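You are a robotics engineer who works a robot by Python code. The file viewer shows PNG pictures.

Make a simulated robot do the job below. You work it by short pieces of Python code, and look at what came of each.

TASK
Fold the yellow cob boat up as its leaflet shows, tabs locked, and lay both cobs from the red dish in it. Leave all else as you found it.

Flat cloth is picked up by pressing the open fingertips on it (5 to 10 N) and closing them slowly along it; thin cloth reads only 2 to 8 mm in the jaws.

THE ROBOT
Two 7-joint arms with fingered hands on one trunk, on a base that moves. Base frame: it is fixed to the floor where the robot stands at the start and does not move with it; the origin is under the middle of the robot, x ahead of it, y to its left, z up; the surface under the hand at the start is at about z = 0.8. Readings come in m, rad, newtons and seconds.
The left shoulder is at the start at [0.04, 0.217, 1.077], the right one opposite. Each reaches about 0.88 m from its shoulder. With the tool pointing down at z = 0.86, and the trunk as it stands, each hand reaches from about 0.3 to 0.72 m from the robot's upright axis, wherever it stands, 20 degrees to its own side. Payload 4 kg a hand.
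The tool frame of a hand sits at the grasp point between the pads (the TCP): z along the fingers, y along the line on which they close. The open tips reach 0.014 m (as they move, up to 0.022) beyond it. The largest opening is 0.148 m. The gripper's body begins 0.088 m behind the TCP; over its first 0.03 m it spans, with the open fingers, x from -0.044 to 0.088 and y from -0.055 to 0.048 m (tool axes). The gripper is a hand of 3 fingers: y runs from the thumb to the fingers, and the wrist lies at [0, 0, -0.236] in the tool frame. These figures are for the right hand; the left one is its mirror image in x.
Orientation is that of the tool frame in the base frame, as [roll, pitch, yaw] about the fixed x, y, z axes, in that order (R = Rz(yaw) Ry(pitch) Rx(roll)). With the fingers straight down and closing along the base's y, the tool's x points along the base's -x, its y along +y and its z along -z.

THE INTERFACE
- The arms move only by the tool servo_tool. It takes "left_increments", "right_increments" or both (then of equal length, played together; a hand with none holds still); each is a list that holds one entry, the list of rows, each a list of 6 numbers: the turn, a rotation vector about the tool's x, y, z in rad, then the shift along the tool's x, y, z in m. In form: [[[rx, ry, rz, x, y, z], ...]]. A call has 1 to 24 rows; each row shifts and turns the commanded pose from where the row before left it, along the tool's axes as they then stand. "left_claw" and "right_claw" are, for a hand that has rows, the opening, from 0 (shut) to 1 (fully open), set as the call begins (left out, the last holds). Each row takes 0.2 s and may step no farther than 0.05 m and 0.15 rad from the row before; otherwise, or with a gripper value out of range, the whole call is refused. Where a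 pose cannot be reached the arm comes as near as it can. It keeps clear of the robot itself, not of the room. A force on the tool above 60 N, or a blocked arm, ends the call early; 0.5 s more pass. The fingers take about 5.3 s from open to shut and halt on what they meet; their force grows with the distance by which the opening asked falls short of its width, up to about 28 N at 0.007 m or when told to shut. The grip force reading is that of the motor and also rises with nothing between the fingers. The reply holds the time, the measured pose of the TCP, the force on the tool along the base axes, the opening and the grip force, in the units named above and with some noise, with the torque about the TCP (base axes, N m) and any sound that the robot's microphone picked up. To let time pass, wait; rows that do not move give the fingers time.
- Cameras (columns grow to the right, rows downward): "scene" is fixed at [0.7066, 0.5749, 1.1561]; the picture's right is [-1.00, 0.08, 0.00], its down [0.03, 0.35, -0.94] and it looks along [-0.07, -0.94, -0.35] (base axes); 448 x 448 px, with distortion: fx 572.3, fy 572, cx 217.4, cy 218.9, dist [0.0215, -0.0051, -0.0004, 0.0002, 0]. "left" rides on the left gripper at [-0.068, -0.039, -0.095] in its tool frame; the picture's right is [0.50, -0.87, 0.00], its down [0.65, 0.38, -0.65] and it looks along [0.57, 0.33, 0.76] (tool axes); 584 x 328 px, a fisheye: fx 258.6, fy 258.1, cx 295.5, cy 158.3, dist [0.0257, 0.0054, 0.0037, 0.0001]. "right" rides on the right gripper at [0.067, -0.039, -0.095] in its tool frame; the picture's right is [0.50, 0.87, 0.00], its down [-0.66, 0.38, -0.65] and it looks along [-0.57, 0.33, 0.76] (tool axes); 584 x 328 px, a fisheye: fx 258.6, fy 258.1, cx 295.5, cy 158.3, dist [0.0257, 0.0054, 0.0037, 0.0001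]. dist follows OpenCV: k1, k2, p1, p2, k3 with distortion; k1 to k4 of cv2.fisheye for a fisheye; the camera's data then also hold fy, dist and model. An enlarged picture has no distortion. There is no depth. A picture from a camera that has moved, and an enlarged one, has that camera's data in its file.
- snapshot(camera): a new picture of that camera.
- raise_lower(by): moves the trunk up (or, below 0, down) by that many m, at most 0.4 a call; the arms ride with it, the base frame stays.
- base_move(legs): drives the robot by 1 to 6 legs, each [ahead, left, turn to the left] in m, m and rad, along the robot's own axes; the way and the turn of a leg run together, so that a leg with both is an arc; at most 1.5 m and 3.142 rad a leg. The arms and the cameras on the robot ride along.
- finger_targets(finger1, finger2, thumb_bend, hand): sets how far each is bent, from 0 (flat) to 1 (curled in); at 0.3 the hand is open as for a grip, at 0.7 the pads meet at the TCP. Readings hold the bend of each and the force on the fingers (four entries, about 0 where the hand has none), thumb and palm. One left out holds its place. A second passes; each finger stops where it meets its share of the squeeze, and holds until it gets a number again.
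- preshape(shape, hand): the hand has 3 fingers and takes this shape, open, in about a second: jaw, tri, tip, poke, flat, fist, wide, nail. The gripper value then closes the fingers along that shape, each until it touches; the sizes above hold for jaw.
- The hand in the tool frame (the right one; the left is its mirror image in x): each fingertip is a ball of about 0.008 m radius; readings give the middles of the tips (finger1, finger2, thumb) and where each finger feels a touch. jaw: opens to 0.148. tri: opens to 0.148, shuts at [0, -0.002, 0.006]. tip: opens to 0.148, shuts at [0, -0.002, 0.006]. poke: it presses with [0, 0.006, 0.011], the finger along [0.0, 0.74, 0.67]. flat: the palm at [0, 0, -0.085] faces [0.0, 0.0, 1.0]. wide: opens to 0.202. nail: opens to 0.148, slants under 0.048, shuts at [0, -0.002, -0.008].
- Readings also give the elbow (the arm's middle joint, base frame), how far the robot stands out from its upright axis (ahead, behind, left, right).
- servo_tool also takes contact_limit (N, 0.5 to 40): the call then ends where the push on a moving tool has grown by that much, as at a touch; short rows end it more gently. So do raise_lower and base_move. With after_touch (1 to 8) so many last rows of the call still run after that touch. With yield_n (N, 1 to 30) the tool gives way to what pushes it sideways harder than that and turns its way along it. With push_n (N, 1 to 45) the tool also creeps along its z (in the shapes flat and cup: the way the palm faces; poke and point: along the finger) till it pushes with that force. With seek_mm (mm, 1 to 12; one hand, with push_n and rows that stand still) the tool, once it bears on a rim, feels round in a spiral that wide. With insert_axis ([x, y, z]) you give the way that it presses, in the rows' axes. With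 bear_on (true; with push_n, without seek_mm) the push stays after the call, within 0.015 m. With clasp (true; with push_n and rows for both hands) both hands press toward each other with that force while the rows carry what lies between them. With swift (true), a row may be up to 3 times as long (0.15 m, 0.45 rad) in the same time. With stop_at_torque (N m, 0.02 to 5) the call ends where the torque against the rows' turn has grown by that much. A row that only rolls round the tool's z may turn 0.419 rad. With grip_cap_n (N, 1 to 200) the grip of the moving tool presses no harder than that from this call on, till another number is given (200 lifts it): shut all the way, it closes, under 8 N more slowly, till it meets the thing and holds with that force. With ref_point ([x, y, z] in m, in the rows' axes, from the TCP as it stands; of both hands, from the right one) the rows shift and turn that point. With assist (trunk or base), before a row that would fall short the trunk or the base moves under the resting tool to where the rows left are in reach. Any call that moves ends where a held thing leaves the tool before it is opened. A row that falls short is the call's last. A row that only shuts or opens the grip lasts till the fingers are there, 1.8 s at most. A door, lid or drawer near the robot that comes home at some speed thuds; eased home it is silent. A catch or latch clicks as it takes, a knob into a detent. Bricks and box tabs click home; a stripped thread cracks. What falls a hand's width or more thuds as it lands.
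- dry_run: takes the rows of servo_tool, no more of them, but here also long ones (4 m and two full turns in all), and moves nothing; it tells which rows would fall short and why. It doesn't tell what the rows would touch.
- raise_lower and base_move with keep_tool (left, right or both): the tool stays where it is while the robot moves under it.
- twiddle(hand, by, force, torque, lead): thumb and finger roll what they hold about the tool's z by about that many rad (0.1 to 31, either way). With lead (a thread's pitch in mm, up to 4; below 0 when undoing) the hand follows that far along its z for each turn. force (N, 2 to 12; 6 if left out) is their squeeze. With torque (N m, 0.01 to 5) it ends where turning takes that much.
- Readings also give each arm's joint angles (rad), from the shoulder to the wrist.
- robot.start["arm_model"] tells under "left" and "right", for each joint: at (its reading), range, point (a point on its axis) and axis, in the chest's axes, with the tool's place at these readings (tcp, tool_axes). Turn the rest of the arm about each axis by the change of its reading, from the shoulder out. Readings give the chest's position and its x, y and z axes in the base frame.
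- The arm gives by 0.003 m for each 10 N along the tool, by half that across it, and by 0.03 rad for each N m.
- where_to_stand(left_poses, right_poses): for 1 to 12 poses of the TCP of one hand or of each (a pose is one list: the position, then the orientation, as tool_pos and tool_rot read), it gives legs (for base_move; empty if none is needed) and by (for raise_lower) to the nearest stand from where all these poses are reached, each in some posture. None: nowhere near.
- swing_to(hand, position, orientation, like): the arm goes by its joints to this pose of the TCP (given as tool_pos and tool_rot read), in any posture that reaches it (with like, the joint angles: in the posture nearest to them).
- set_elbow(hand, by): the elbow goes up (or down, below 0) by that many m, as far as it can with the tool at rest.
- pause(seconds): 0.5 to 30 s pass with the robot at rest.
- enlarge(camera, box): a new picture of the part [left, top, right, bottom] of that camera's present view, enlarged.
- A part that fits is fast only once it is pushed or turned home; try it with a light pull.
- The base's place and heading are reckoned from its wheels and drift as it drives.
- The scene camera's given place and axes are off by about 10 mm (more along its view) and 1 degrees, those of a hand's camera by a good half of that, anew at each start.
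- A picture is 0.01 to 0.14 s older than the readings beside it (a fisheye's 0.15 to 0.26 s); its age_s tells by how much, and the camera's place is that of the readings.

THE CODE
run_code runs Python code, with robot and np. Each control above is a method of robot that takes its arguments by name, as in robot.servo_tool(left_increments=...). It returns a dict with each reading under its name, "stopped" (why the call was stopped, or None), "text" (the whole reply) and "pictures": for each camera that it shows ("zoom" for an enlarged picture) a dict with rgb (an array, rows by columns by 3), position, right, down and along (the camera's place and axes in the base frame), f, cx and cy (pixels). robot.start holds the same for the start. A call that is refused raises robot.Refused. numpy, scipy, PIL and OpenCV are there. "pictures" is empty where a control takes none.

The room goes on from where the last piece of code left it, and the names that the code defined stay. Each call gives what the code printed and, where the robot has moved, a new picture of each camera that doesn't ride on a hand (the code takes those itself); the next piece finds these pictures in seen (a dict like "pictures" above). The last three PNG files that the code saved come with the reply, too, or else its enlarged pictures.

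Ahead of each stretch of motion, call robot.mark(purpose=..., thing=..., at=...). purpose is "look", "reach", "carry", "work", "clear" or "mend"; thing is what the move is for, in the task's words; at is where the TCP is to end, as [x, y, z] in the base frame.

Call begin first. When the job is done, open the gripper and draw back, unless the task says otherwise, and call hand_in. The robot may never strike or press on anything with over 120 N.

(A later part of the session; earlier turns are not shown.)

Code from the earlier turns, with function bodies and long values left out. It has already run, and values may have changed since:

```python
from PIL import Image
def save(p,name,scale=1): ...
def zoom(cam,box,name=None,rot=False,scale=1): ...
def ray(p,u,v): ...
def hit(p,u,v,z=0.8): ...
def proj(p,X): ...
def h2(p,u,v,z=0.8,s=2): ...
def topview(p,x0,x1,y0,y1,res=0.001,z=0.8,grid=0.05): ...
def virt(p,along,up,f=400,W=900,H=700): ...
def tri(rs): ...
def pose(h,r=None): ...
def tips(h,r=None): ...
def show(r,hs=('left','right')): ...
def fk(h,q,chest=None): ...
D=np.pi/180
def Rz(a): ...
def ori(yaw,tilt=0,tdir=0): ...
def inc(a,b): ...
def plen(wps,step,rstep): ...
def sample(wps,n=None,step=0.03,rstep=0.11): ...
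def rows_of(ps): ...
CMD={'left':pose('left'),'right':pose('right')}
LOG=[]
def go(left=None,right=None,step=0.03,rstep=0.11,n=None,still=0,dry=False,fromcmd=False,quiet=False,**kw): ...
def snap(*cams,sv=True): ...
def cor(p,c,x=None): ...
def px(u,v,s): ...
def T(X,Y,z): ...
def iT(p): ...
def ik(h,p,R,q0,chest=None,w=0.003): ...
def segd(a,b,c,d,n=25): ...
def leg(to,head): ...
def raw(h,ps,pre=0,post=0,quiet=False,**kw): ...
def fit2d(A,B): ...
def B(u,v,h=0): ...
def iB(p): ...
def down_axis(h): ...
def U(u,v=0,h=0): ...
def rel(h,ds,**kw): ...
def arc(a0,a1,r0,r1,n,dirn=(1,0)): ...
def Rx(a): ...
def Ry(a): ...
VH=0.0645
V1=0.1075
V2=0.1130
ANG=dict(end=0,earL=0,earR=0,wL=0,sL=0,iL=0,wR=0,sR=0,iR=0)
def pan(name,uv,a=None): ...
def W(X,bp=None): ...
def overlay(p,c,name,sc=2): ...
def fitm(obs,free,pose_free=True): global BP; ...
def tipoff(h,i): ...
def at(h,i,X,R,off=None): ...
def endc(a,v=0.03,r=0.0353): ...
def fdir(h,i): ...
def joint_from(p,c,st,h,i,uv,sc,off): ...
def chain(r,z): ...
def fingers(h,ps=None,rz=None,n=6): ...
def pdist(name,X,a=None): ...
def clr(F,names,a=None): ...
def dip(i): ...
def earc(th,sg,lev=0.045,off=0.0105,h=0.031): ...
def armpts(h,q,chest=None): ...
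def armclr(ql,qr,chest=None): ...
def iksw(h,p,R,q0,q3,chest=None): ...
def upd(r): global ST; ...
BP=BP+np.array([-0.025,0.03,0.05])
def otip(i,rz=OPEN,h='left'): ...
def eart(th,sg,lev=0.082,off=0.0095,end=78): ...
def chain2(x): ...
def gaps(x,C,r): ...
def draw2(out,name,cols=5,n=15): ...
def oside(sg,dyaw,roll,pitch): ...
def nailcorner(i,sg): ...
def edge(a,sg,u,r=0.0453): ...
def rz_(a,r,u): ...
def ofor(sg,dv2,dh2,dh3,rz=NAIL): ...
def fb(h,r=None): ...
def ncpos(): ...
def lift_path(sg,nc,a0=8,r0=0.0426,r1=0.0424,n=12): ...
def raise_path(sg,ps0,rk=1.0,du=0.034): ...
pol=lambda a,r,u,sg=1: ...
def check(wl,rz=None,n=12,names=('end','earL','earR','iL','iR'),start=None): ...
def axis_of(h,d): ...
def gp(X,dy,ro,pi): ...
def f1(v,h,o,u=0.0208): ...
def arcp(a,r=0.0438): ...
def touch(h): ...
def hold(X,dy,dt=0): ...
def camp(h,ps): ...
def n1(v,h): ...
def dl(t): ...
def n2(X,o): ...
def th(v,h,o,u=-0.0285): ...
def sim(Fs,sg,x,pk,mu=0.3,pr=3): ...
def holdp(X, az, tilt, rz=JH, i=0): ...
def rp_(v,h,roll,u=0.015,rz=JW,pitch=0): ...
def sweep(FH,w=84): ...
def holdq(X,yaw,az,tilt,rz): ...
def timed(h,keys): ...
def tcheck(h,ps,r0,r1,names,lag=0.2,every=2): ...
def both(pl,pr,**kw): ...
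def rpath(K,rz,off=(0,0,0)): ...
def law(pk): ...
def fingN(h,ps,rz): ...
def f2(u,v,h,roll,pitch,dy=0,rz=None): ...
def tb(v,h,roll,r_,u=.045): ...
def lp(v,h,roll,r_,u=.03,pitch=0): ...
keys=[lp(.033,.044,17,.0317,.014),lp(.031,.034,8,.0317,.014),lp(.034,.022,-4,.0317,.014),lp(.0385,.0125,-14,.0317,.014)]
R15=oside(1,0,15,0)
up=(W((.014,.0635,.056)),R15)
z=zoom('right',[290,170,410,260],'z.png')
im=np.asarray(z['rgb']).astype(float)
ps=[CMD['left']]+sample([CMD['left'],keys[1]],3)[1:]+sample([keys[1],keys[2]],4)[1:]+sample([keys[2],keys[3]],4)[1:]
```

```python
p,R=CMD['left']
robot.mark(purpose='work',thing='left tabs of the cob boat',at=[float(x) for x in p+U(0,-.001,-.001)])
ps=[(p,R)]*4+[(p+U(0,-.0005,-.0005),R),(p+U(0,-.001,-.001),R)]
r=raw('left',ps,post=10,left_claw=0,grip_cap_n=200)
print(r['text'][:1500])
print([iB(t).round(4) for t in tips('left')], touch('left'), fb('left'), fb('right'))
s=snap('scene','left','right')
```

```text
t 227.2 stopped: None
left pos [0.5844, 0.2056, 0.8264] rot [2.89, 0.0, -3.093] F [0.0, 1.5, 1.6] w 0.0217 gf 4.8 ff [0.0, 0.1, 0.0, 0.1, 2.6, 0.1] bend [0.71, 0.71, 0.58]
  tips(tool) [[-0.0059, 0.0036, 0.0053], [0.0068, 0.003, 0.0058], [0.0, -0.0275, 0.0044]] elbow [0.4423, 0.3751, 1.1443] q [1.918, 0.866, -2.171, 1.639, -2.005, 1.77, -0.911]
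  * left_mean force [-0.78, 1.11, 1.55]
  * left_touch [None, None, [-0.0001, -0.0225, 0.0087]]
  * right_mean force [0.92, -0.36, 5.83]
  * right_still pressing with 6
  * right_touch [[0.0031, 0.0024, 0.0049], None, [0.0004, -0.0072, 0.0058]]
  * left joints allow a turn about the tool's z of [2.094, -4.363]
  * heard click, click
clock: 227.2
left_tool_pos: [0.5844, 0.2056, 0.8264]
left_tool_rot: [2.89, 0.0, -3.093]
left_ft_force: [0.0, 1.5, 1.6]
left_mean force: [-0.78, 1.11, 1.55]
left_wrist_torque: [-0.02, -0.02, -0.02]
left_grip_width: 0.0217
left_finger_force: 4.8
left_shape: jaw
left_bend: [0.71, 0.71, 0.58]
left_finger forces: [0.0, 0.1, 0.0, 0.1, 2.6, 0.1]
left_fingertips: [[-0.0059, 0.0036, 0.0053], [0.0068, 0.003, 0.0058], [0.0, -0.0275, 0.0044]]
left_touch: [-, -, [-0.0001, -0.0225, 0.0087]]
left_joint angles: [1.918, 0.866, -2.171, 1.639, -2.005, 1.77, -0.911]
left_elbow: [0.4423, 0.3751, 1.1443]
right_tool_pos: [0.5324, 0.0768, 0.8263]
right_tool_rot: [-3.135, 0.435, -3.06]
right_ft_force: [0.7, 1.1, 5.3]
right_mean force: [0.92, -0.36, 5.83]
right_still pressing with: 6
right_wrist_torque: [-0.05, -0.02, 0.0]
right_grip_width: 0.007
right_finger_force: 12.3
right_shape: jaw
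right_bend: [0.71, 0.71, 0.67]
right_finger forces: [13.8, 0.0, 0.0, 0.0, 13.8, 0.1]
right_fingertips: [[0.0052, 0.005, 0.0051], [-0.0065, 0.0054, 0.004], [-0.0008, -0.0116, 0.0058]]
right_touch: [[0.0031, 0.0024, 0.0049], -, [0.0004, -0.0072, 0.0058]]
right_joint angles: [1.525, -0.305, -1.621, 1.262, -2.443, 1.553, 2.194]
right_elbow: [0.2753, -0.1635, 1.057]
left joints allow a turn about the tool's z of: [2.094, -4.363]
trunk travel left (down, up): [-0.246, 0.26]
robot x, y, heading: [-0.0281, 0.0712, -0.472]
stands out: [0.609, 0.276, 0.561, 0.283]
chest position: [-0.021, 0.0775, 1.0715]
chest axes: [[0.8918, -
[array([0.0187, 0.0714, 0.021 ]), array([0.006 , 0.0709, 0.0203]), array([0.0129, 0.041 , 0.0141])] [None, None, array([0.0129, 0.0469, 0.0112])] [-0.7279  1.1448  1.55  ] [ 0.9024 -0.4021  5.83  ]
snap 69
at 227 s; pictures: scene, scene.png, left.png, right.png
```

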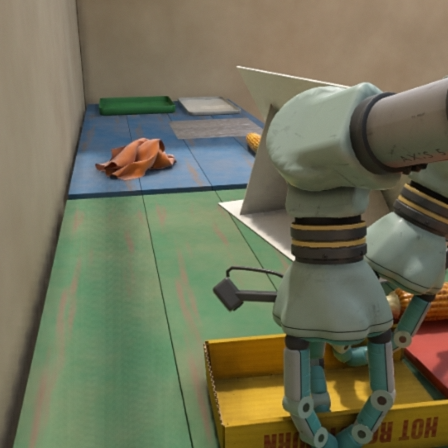

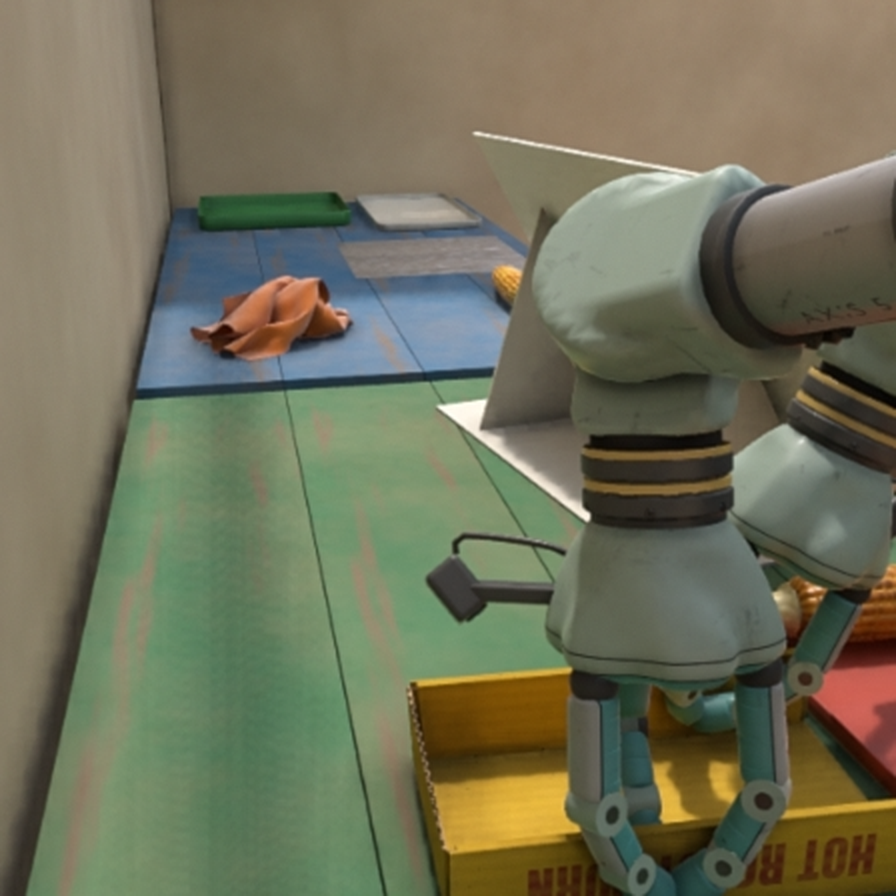

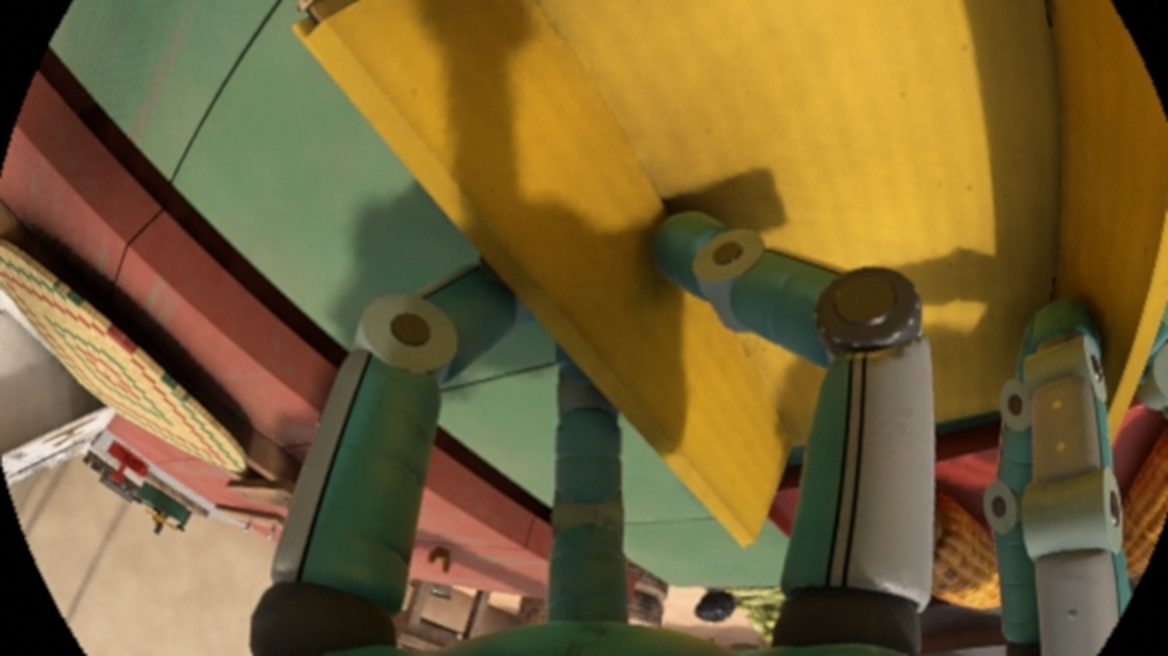

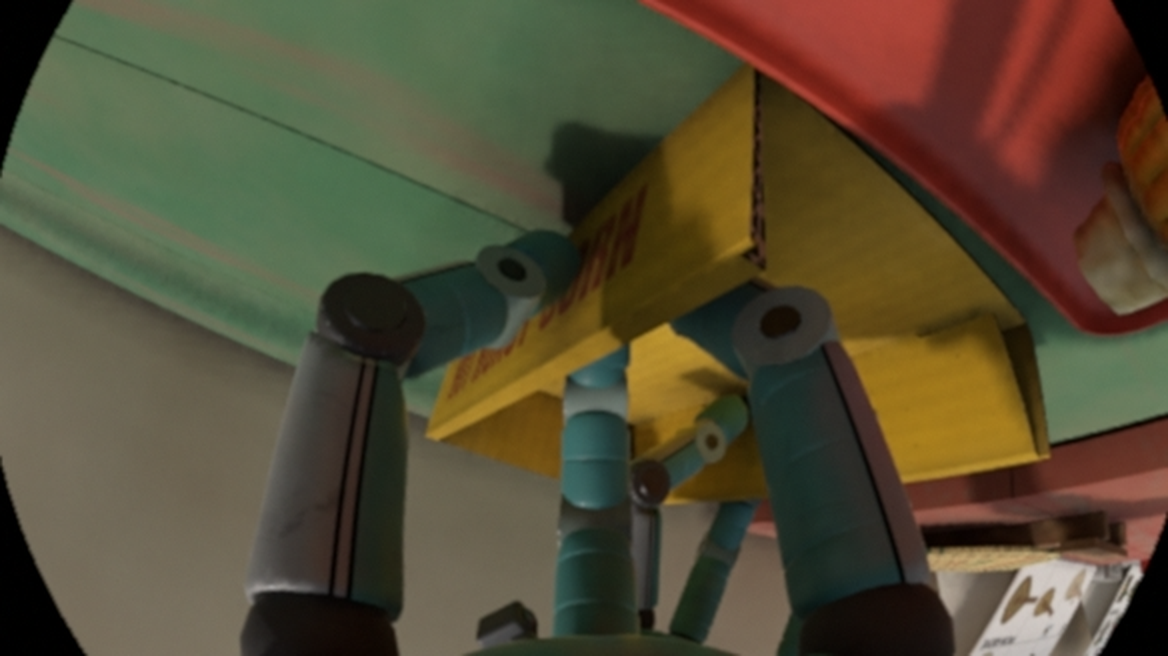

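```python
def zg(cam,box,name,g=0.65,w=900):
    z=zoom(cam,box); im=np.asarray(z['rgb']).astype(float); Image.fromarray((255*(im/255)**g).astype('uint8')).resize((w,int(w*im.shape[0]/im.shape[1])),Image.LANCZOS).save(name); return z
za=zg('right',[420,130,540,250],'z.png')
zb=zg('left',[130,0,330,140],'z2.png')
zc=zg('scene',[190,330,310,448],'z3.png')
print(r['text'][1500:])
```

```text
0.4524, -0.0039], [0.4524, 0.8918, -0.0022], [0.0045, 0.0002, 1.0]]
heard: click, click
at 227 s; pictures: z.png, z2.png, z3.png
```

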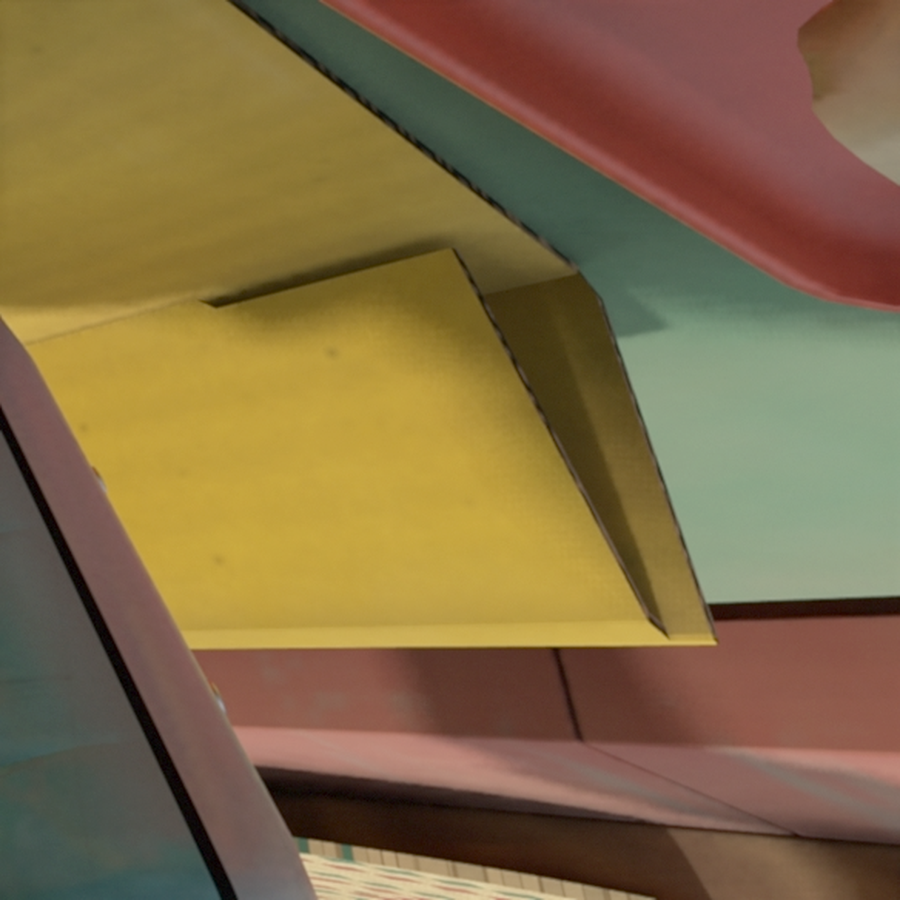

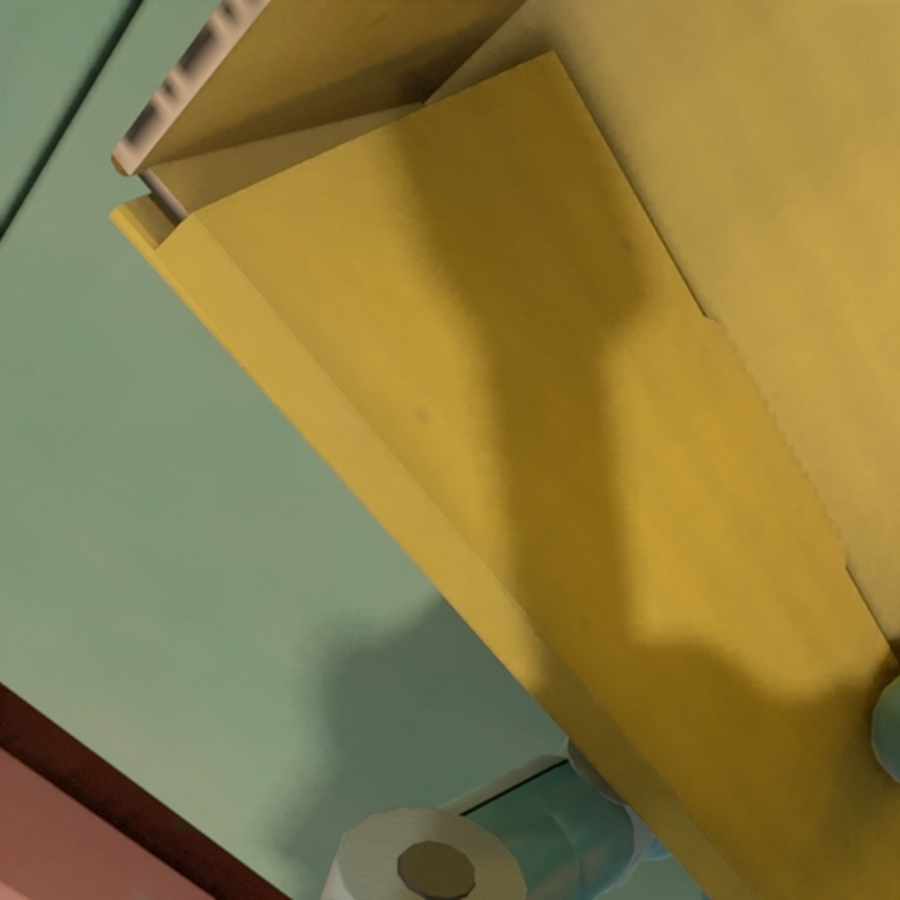

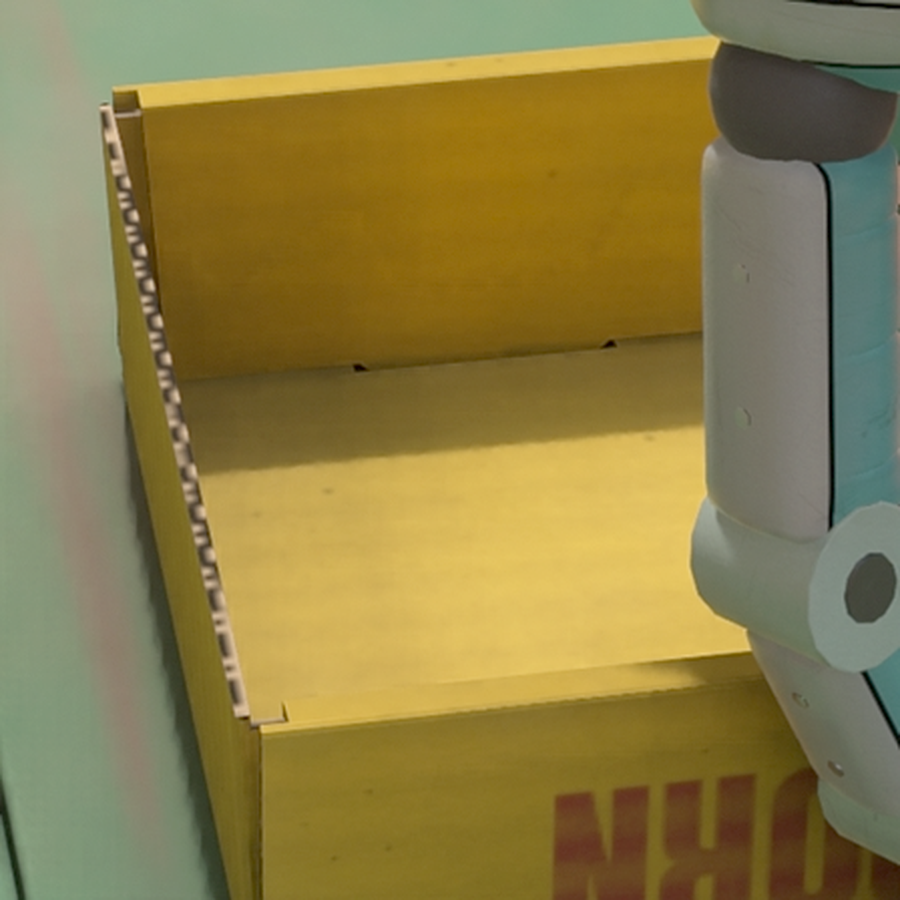

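```python
ANG.update(wL=92,sL=85,iL=75,earL=92)
sa=900/584;sc=900/448
obs=[('right',za,sa,(713,642),'wL',(-.1065,V1)),('right',za,sa,(590,287),'base',(-.1065,VH)),('right',za,sa,(457,251),'iL',(-.1005,.1555)),('right',za,sa,(660,628),'sL',(-.1037,V2)),
('left',zb,sa,(116,213),'wL',(.1065,V1)),('left',zb,sa,(552,53),'iL',(.1005,.1555)),('left',zb,sa,(122,167),'end',(.1495,.0618)),('left',zb,sa,(193,215),'sL',(.1037,V2)),
('scene',zc,sc,(113,91),'wR',(.1065,-V1)),('scene',zc,sc,(261,728),'wL',(.1065,V1)),('scene',zc,sc,(105,104),'end',(.1495,-.0618)),('scene',zc,sc,(243,716),'end',(.1495,.0618)),('scene',zc,sc,(142,106),'sR',(.1037,-V2)),('scene',zc,sc,(357,364),'iR',(.0738,-.1555)),('scene',zc,sc,(614,341),'iR',(.0394,-.1555))]
fitm(obs,['wL','sL','iL','end','wR','iR'])
print([iB(t).round(4) for t in tips('left')],[iB(t).round(4) for t in tips('right')],touch('right'))
print(pan('iL',[(0,.1577)]),pan('iR',[(0,-.1577)]),pan('wL',[(0,.0845)]))
```

```text
BP [0.5818 0.0827 0.8012] 3.19 {'end': 87.5, 'earL': 92, 'earR': 90, 'wL': 90.2, 'sL': 79.1, 'iL': 80.6, 'wR': 87.4, 'sR': 95, 'iR': 86.1} res mm [2.  2.1 0.5 1.1 1.  0.9 1.4 1.7 1.1 1.4 0.7 1.  0.6 1.5 0.3]
[array([0.0229, 0.0715, 0.021 ]), array([0.0102, 0.0711, 0.0203]), array([0.0168, 0.0412, 0.0141])] [array([-0.0448, -0.0541,  0.0183]), array([-0.0347, -0.0534,  0.0242]), array([-0.0387, -0.0705,  0.0202])] [array([-0.0429, -0.0566,  0.0193]), None, array([-0.0399, -0.0662,  0.0197])]
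[[0.     0.0436 0.002 ]] [[ 0.     -0.0598 -0.002 ]] [[0.     0.0644 0.02  ]]
at 227 s; pictures: none, as the robot has not moved
```

```python
p,R=CMD['left']
robot.mark(purpose='work',thing='left tabs of the cob boat',at=[float(x) for x in p+U(0,-.003,0)])
ps=[(p,R),(p+U(0,-.0015,0),R),(p+U(0,-.003,0),R)]
r=raw('left',ps,post=8,left_claw=0)
print([iB(t).round(4) for t in tips('left')], touch('left'), fb('left'), fb('right'))
za=zg('right',[420,130,540,250],'z.png')
zb=zg('left',[130,0,330,140],'z2.png')
zc=zg('scene',[190,330,310,448],'z3.png')
```

```text
t 229.3 stopped: None
left pos [0.5853, 0.2048, 0.8265] rot [2.889, -0.002, -3.093] F [0.5, 3.4, 2.7] w 0.0217 gf 4.7 ff [0.1, 0.0, 0.0, 0.0, 1.9, 0.0] bend [0.71, 0.7, 0.58]
  tips(tool) [[-0.0062, 0.004, 0.0064], [0.0057, 0.0038, 0.0052], [0.0002, -0.0271, 0.0054]] elbow [0.446, 0.3736, 1.1461] q [1.915, 0.859, -2.169, 1.632, -2.004, 1.77, -0.911]
  * left_mean force [-0.19, 3.2, 2.03]
  * left_touch [None, None, [-0.0002, -0.0215, 0.0083]]
  * right_mean force [0.4, -0.92, 5.69]
  * right_still pressing with 6
  * right_touch [[0.0028, 0.0017, 0.005], None, [0.0004, -0.0076, 0.0065]]
  * left joints allow a turn about the tool's z of [2.094, -4.363]
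[array([0.0241, 0.0713, 0.0201]), array([0.0122, 0.0709, 0.0212]), array([0.0174, 0.041 , 0.0133])] [None, None, array([0.0179, 0.0471, 0.0119])] [-0.0114  3.2056  2.03  ] [ 0.3481 -0.9409  5.69  ]
at 229 s; pictures: scene, z.png, z2.png, z3.png
```

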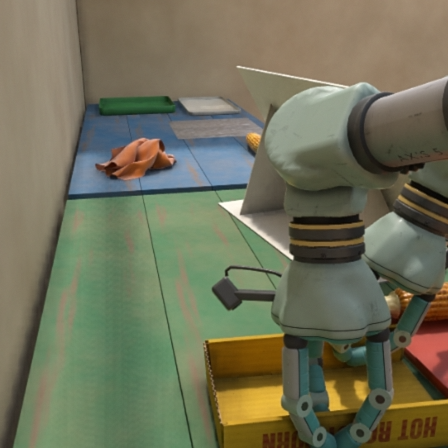

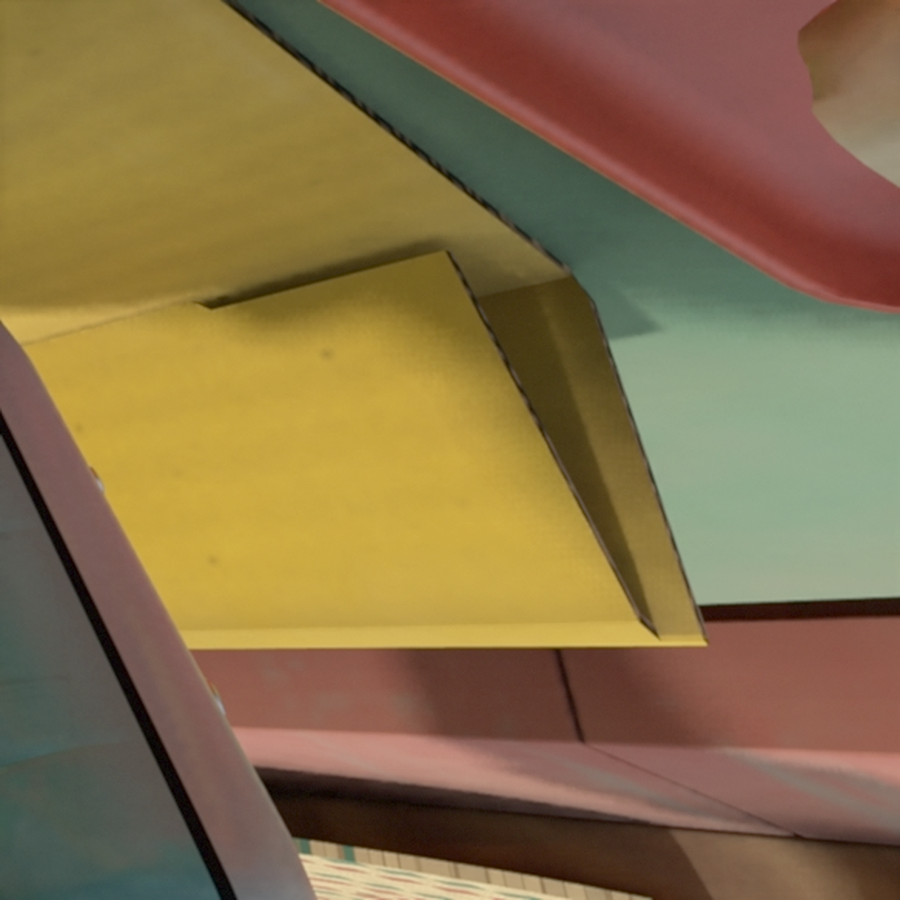

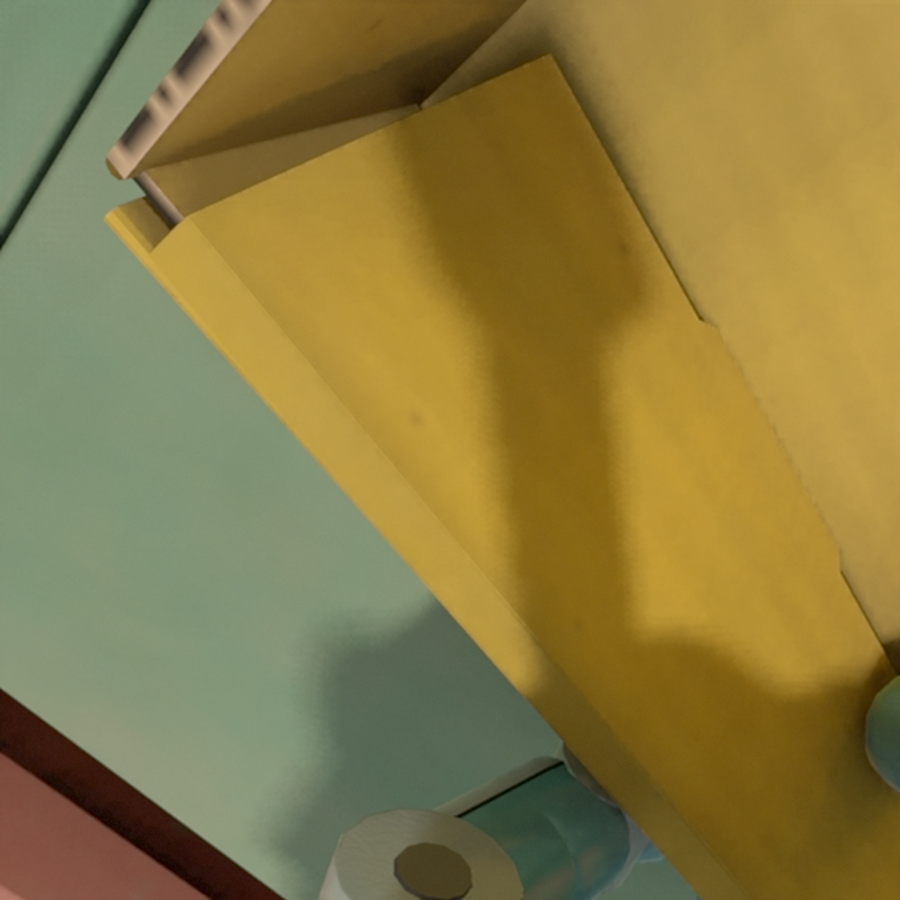

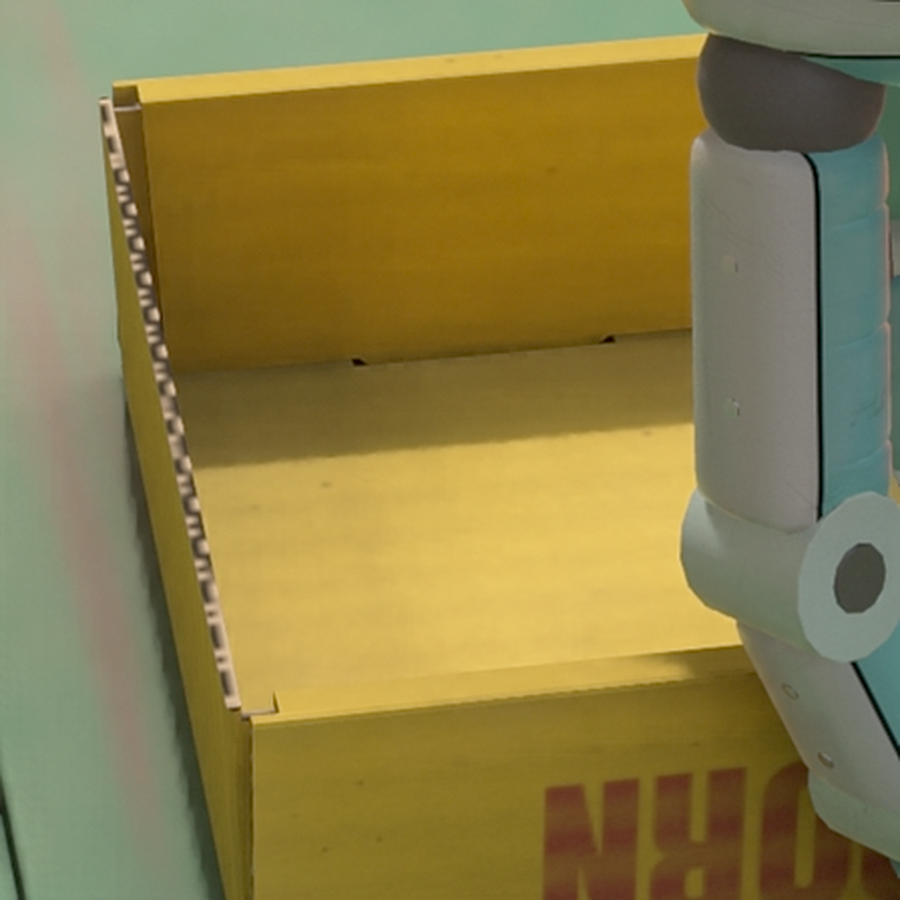

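```python
r=upd(robot.finger_targets(thumb_bend=0.72,hand='left')); LOG.append({k:v for k,v in r.items() if k!='pictures'}); show(r)
print([iB(t).round(4) for t in tips('left')], touch('left'), fb('left'), fb('right'))
za=zg('right',[420,130,540,250],'z.png')
zb=zg('left',[130,0,330,140],'z2.png')
zc=zg('scene',[190,330,310,448],'z3.png')
```

```text
t 230.2 stopped: None
left pos [0.5851, 0.2021, 0.8294] rot [2.896, 0.001, -3.095] F [0.0, -0.5, 5.4] w 0.016 gf 14.0 ff [8.4, 7.4, 0.0, 0.0, 12.1, 0.0] bend [0.7, 0.69, 0.64]
  tips(tool) [[-0.0058, 0.0062, 0.0057], [0.0063, 0.0054, 0.0065], [0.0, -0.024, 0.0091]] elbow [0.4465, 0.3712, 1.1446] q [1.916, 0.862, -2.164, 1.632, -1.998, 1.766, -0.911]
right pos [0.5323, 0.0764, 0.8263] rot [-3.135, 0.435, -3.06] F [0.6, -0.6, 5.4] w 0.0069 gf 12.0 ff [13.4, 0.0, 0.1, 0.0, 13.7, 0.1] bend [0.7, 0.71, 0.67]
  tips(tool) [[0.0048, 0.0054, 0.0064], [-0.0073, 0.0051, 0.0046], [-0.0008, -0.0116, 0.0058]] elbow [0.2753, -0.1635, 1.057] q [1.525, -0.305, -1.621, 1.26, -2.443, 1.553, 2.194]
  * left_mean force [-0.35, 0.29, 4.39]
  * left_touch [[-0.0034, 0.0026, 0.005], [0.0036, 0.0034, 0.0061], [-0.0007, -0.0206, 0.0123]]
  * right_mean force [0.79, -0.52, 5.75]
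  * right_still pressing with 6
  * right_touch [[0.0022, 0.0012, 0.005], None, [0.0, -0.0072, 0.0065]]
[array([0.0234, 0.0705, 0.0242]), array([0.0113, 0.0701, 0.0232]), array([0.0173, 0.0421, 0.0135])] [array([0.0209, 0.0669, 0.024 ]), array([0.0139, 0.068 , 0.0231]), array([0.0181, 0.0462, 0.0113])] [-0.3333  0.3091  4.39  ] [ 0.7598 -0.5632  5.75  ]
at 230 s; pictures: scene, z.png, z2.png, z3.png
```

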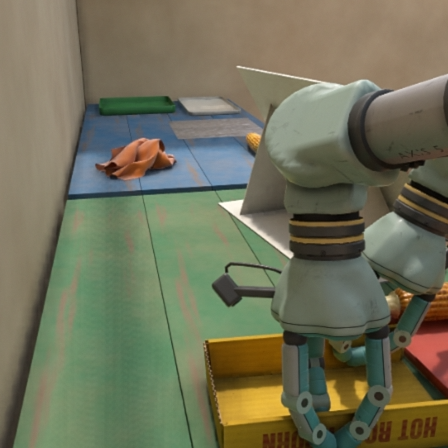

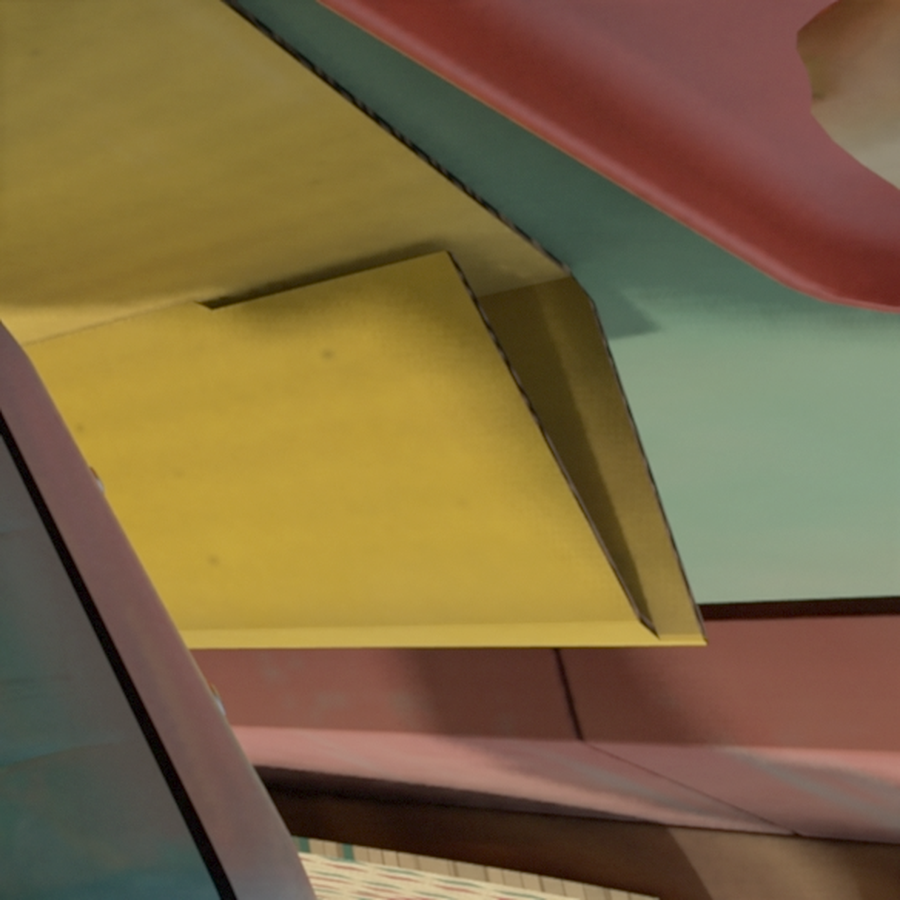

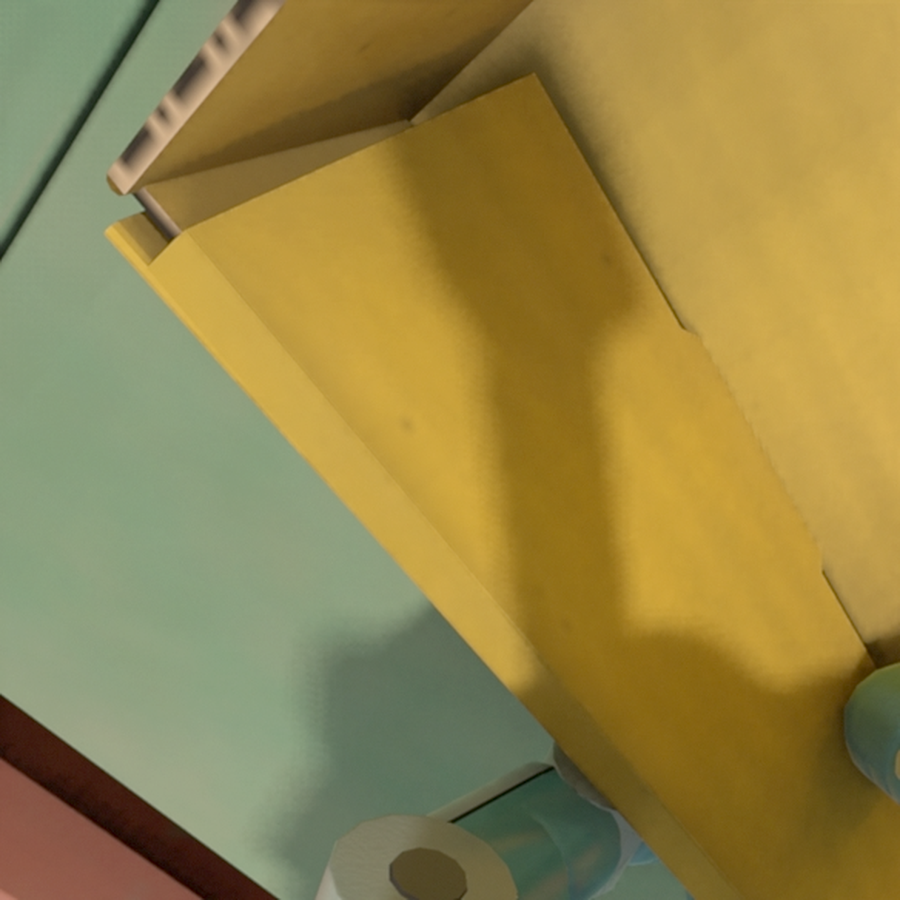

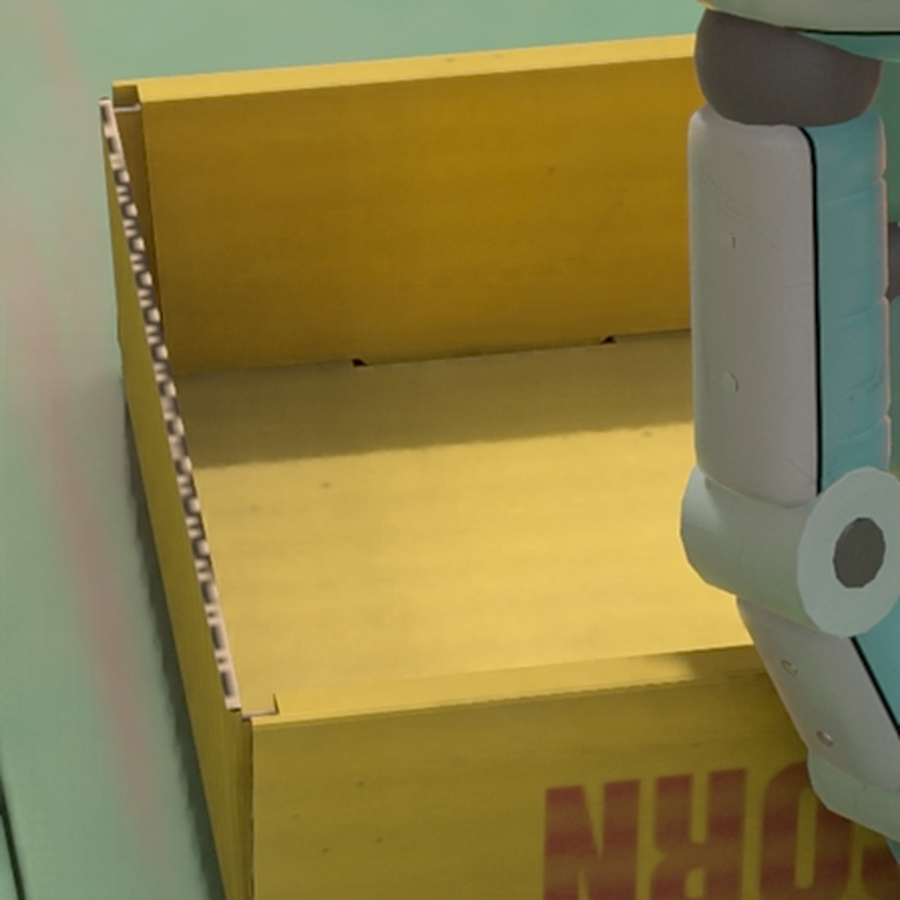

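```python
for l in LOG:
    if 'left_tool_pos' in l and l['clock']>140 and l['clock']<185:
        try:
            print(l['clock'],l['stopped'],iB(pose('left',l)[0]).round(4),np.round(l['left_tool_rot'],2),'w',l['left_grip_width'],'gf',l['left_finger_force'],l['left_finger forces'],'F',fb('left',l).round(1),[iB(t).round(4).tolist()[1:] for t in tips('left',l)])
        except Exception as e: print(e)
```

```text
141.3 None [ 0.0037 -0.1434  0.0253] [ 3.04 -0.08  2.07] w 0.0485 gf 0.0 [0.0, 0.0, 0.1, 0.1, 5.5, 0.1] F [ 0.8 -5.4  0.6] [[-0.163, 0.0315], [-0.1143, 0.0367], [-0.1567, 0.0266]]
143.6 None [ 0.0039 -0.1393  0.0173] [-2.87 -0.2   2.1 ] w 0.0484 gf 0.0 [1.0, 0.1, 0.1, 0.0, 0.0, 0.1] F [ 0.4 -0.3 -0.8] [[-0.1568, 0.0154], [-0.1094, 0.0261], [-0.1547, 0.0323]]
145.0 None [ 0.003  -0.1413  0.0111] [-2.87 -0.2   2.11] w 0.0477 gf 0.0 [0.1, 0.0, 0.0, 0.0, 0.0, 0.0] F [0.  0.7 0.1] [[-0.1569, 0.0085], [-0.1114, 0.0199], [-0.1572, 0.0265]]
146.2 None [ 0.0035 -0.1371  0.011 ] [-2.87 -0.2   2.11] w 0.0482 gf 0.1 [3.2, 0.1, 0.0, 0.0, 0.0, 0.0] F [ 0.1 -3.3  0.4] [[-0.1555, 0.0077], [-0.1072, 0.0198], [-0.1529, 0.0264]]
147.6 None [ 0.0049 -0.138   0.0095] [-2.87 -0.2   2.11] w 0.048 gf 0.1 [4.8, 0.0, 0.0, 0.0, 0.0, 0.1] F [ 0.9 -5.3  0.7] [[-0.157, 0.0066], [-0.1081, 0.0183], [-0.1537, 0.0249]]
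149.9 None [ 0.0031 -0.1017  0.0514] [-2.87 -0.2   2.11] w 0.0475 gf 0.0 [0.0, 0.0, 0.0, 0.1, 0.0, 0.0] F [ 0.2 -0.2  0.3] [[-0.1178, 0.0497], [-0.0718, 0.0602], [-0.1175, 0.0668]]
151.5 None [ 0.0053 -0.1536  0.0021] [ 3.12 -0.14  2.34] w 0.0473 gf 0.0 [0.0, 0.1, 0.0, 0.0, 0.0, 0.0] F [0.  0.5 0.1] [[-0.1647, 0.0069], [-0.1251, 0.0138], [-0.1747, 0.0091]]
153.3 None [ 0.0054 -0.1431  0.0025] [ 3.12 -0.13  2.33] w 0.047 gf 0.0 [6.5, 0.0, 0.0, 0.1, 0.0, 0.1] F [ 0.5 -3.7  4.9] [[-0.1555, 0.0067], [-0.1145, 0.0139], [-0.1641, 0.0096]]
154.5 None [ 0.0045 -0.1419  0.0021] [ 3.12 -0.14  2.33] w 0.0482 gf 0.1 [8.4, 0.0, 0.0, 0.0, 0.0, 0.0] F [-1.4 -7.9  4.3] [[-0.1554, 0.0066], [-0.1133, 0.0136], [-0.1628, 0.0092]]
156.5 None [ 0.0022 -0.095   0.0617] [ 3.12 -0.14  2.34] w 0.0475 gf 0.1 [2.0, 0.1, 0.1, 0.0, 0.0, 0.0] F [ 1.4 -1.2  1. ] [[-0.1041, 0.0663], [-0.0665, 0.0732], [-0.1161, 0.0688]]
158.3 None [ 0.0065 -0.0903  0.0442] [ 2.86 -0.1   2.13] w 0.0475 gf 0.0 [0.0, 0.0, 0.0, 0.0, 3.1, 0.0] F [-0.4 -3.4  1.3] [[-0.1085, 0.0535], [-0.0624, 0.0581], [-0.1055, 0.0433]]
160.4 None [ 0.0032 -0.0547  0.0451] [ 3.03 -0.22  2.18] w 0.0476 gf 0.1 [0.1, 0.1, 0.0, 0.0, 18.1, 0.0] F [-1.5 -7.4  2.9] [[-0.0713, 0.0489], [-0.0272, 0.0599], [-0.0722, 0.0496]]
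163.0 None [ 0.0115 -0.1093  0.0922] [ 3.07 -0.07  2.49] w 0.0476 gf 0.2 [0.0, 0.0, 0.0, 0.0, 0.0, 0.0] F [-0.2  0.1  0.2] [[-0.1163, 0.0994], [-0.0819, 0.1029], [-0.1331, 0.0973]]
169.2 None [ 0.0256 -0.1406  0.0716] [ 3.01  0.   -3.02] w 0.04 gf 0.0 [0.0, 0.1, 0.0, 0.0, 0.0, 0.1] F [-0.  -0.4 -0.4] [[-0.1251, 0.0672], [-0.1277, 0.0681], [-0.168, 0.0615]]
170.4 None [ 0.0255 -0.1405  0.0716] [ 3.01  0.   -3.02] w 0.04 gf 0.1 [0.0, 0.0, 0.1, 0.0, 0.0, 0.0] F [-0.2 -0.   0.1] [[-0.125, 0.0672], [-0.1276, 0.0681], [-0.1679, 0.0615]]
172.8 None [ 0.0204 -0.0521  0.0589] [ 2.81  0.   -3.03] w 0.0408 gf 0.0 [10.5, 15.5, 0.1, 0.1, 0.0, 0.1] F [-0.1 -9.7 24.2] [[-0.0376, 0.0582], [-0.0417, 0.0584], [-0.0769, 0.0435]]
174.7 None [ 0.0218 -0.0542  0.0582] [ 2.81 -0.   -3.03] w 0.0394 gf 0.1 [3.4, 2.4, 0.0, 0.1, 0.0, 0.0] F [0.  0.8 6. ] [[-0.0365, 0.0575], [-0.0377, 0.058], [-0.079, 0.0427]]
176.4 stopped in row 4 (left hand): the force on the tool changed by as much as was asked; the commanded pose now lies on the row's line, as far along as the tool got [ 0.0222 -0.0604  0.0543] [ 2.8  -0.   -3.01] w 0.036 gf 0.0 [0.0, 2.0, 0.0, 0.0, 0.0, 0.0] F [ 0.2 -2.   2.3] [[-0.0433, 0.0534], [-0.0447, 0.0519], [-0.0825, 0.0405]]
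179.5 None [ 0.026  -0.1178  0.078 ] [ 2.98  0.   -3.02] w 0.0528 gf 0.0 [0.0, 0.1, 0.0, 0.1, 0.1, 0.0] F [-1.2 -0.1  0.6] [[-0.0982, 0.0745], [-0.1024, 0.0737], [-0.1497, 0.0671]]
180.9 None [ 0.0255 -0.1181  0.0782] [ 2.98  0.   -3.02] w 0.0528 gf 0.1 [0.1, 0.0, 0.0, 0.0, 0.1, 0.0] F [ 0.   0.2 -0.1] [[-0.0985, 0.0747], [-0.1027, 0.0739], [-0.1501, 0.0673]]
183.1 None [ 0.0189 -0.0416  0.0535] [ 2.77  0.   -3.01] w 0.0539 gf 0.0 [4.4, 6.8, 0.1, 0.1, 0.0, 0.0] F [-0.4 -1.4 11.4] [[-0.021, 0.0552], [-0.0242, 0.0567], [-0.0705, 0.036]]
184.3 None [ 0.0204 -0.0563  0.0562] [ 2.77 -0.   -3.01] w 0.0511 gf 0.0 [2.7, 4.4, 0.1, 0.0, 0.1, 0.1] F [-0.5  2.6  7.4] [[-0.0347, 0.0567], [-0.04, 0.056], [-0.0851, 0.0387]]
at 230 s; pictures: none, as the robot has not moved
```

```python
for l in LOG:
    if 'left_tool_pos' in l and l['clock']>185 and l['clock']<205:
        print(l['clock'],l['stopped'],iB(pose('left',l)[0]).round(4),np.round(l['left_tool_rot'],2),'w',l['left_grip_width'],'gf',l['left_finger_force'],l['left_finger forces'],'F',fb('left',l).round(1),[iB(t).round(4).tolist()[1:] for t in tips('left',l)])
print()
for l in LOG:
    if 'left_tool_pos' in l and l['clock']<141 and l['clock']>60 and l['left_finger_force']>3:
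        print(l['clock'],l['stopped'],iB(pose('left',l)[0]).round(4),np.round(l['left_tool_rot'],2),'w',l['left_grip_width'],'gf',l['left_finger_force'],l['left_finger forces'],'F',fb('left',l).round(1),[iB(t).round(4).tolist()[1:] for t in tips('left',l)])
```

```text
187.3 None [ 0.1078 -0.0326  0.0554] [ 3.11 -0.21 -3.03] w 0.0532 gf 0.1 [0.0, 3.0, 0.0, 0.0, 0.0, 0.1] F [-0.4  1.4  3. ] [[-0.0131, 0.0434], [-0.0171, 0.0575], [-0.0658, 0.0485]]
188.4 None [ 0.1076 -0.0383  0.0536] [ 3.11 -0.21 -3.03] w 0.0524 gf 0.1 [0.0, 2.9, 0.0, 0.0, 0.1, 0.0] F [1.1 0.9 3.2] [[-0.0188, 0.0416], [-0.0238, 0.0542], [-0.0715, 0.0467]]
192.4 None [ 0.0515 -0.0431  0.0435] [ 2.84  0.   -3.02] w 0.0406 gf 0.1 [0.1, 2.4, 0.0, 0.0, 0.0, 0.1] F [0.4 0.7 3.4] [[-0.0264, 0.0414], [-0.0304, 0.0418], [-0.0682, 0.0297]]
193.7 None [ 0.0505 -0.0464  0.0313] [-3.02  0.   -3.02] w 0.0244 gf 16.4 [14.5, 14.5, 0.0, 0.0, 12.2, 0.0] F [-1.9  7.5 14.9] [[-0.0375, 0.0306], [-0.0378, 0.0292], [-0.0636, 0.0292]]
195.1 None [ 0.0501 -0.0463  0.0327] [-3.02 -0.   -3.02] w 0.0222 gf 21.9 [17.3, 17.0, 0.0, 0.1, 18.9, 0.1] F [ 0.3 -1.  -0.4] [[-0.0374, 0.0306], [-0.0388, 0.0318], [-0.0628, 0.0294]]
197.3 None [ 0.0569 -0.0417  0.0234] [-2.89  0.   -3.02] w 0.0323 gf 0.1 [1.8, 2.4, 0.0, 0.0, 0.0, 0.0] F [-1.5  3.1  2.5] [[-0.03, 0.0137], [-0.0328, 0.0155], [-0.0653, 0.024]]
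198.9 None [ 0.0559 -0.0479  0.0237] [-2.9   0.   -3.02] w 0.013 gf 9.6 [4.6, 4.5, 0.0, 0.0, 3.2, 0.0] F [-1.5  4.9  3.5] [[-0.0414, 0.0138], [-0.0423, 0.0137], [-0.0737, 0.0225]]
201.0 None [ 0.0579 -0.0485  0.0226] [-2.9   0.01 -3.03] w 0.0129 gf 28.1 [0.1, 0.1, 0.0, 0.0, 25.3, 0.0] F [ 0.2 -2.8  5.6] [[-0.0492, 0.0176], [-0.0485, 0.0177], [-0.0666, 0.0232]]
204.2 None [ 0.055  -0.0458  0.0216] [-2.89  0.   -3.02] w 0.0452 gf 0.1 [0.0, 0.0, 0.0, 0.0, 0.0, 0.1] F [ 0.3  0.7 -1. ] [[-0.0303, 0.012], [-0.0346, 0.0124], [-0.0759, 0.0231]]
at 230 s; pictures: none, as the robot has not moved
```

```python
p,R=CMD['left']; th=tips('left')[2]
def about(ps,c,dR,d=(0,0,0)): return (c+dR@(ps[0]-c)+U(*d),dR@ps[1])
def Ru(a): return Rz(BP[2])@Rx(a*D)@Rz(-BP[2])
tg=about((p,R),th,Ru(-5),(0,0.001,.002))
robot.mark(purpose='work',thing='left tabs of the cob boat',at=[float(x) for x in tg[0]])
r=raw('left',sample([(p,R),tg],4),post=6,left_claw=0,grip_cap_n=200)
print([iB(t).round(4) for t in tips('left')], touch('left'), fb('left'), fb('right'))
za=zg('right',[420,130,540,250],'z.png')
zb=zg('left',[130,0,330,140],'z2.png')
zc=zg('scene',[190,330,310,448],'z3.png')
```

```text
t 232.8 stopped: None
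left pos [0.5841, 0.2046, 0.8264] rot [2.982, 0.001, -3.096] F [-0.1, 0.0, -0.1] w 0.0073 gf 21.2 ff [0.0, 0.1, 0.0, 0.1, 16.1, 0.0] bend [0.71, 0.71, 0.66]
  tips(tool) [[-0.0047, 0.0029, 0.0044], [0.0057, 0.0029, 0.0053], [-0.0002, -0.0144, 0.0053]] elbow [0.4416, 0.3943, 1.1398] q [1.909, 0.93, -2.126, 1.665, -1.979, 1.712, -0.911]
  * left_mean force [-0.68, -0.62, 0.32]
  * left_touch [None, None, [0.0006, -0.0096, 0.006]]
  * right_mean force [0.69, -0.12, 5.89]
  * right_still pressing with 6
  * right_touch [[0.0036, 0.0021, 0.0051], None, [-0.0003, -0.0067, 0.0055]]
  * left joints allow a turn about the tool's z of [2.094, -4.363]
[array([0.0214, 0.0693, 0.0213]), array([0.011 , 0.0695, 0.0204]), array([0.0167, 0.0524, 0.0177])] [None, None, array([0.016 , 0.0572, 0.0178])] [-0.7135 -0.5811  0.32  ] [ 0.6822 -0.1583  5.89  ]
at 233 s; pictures: scene, z.png, z2.png, z3.png
```

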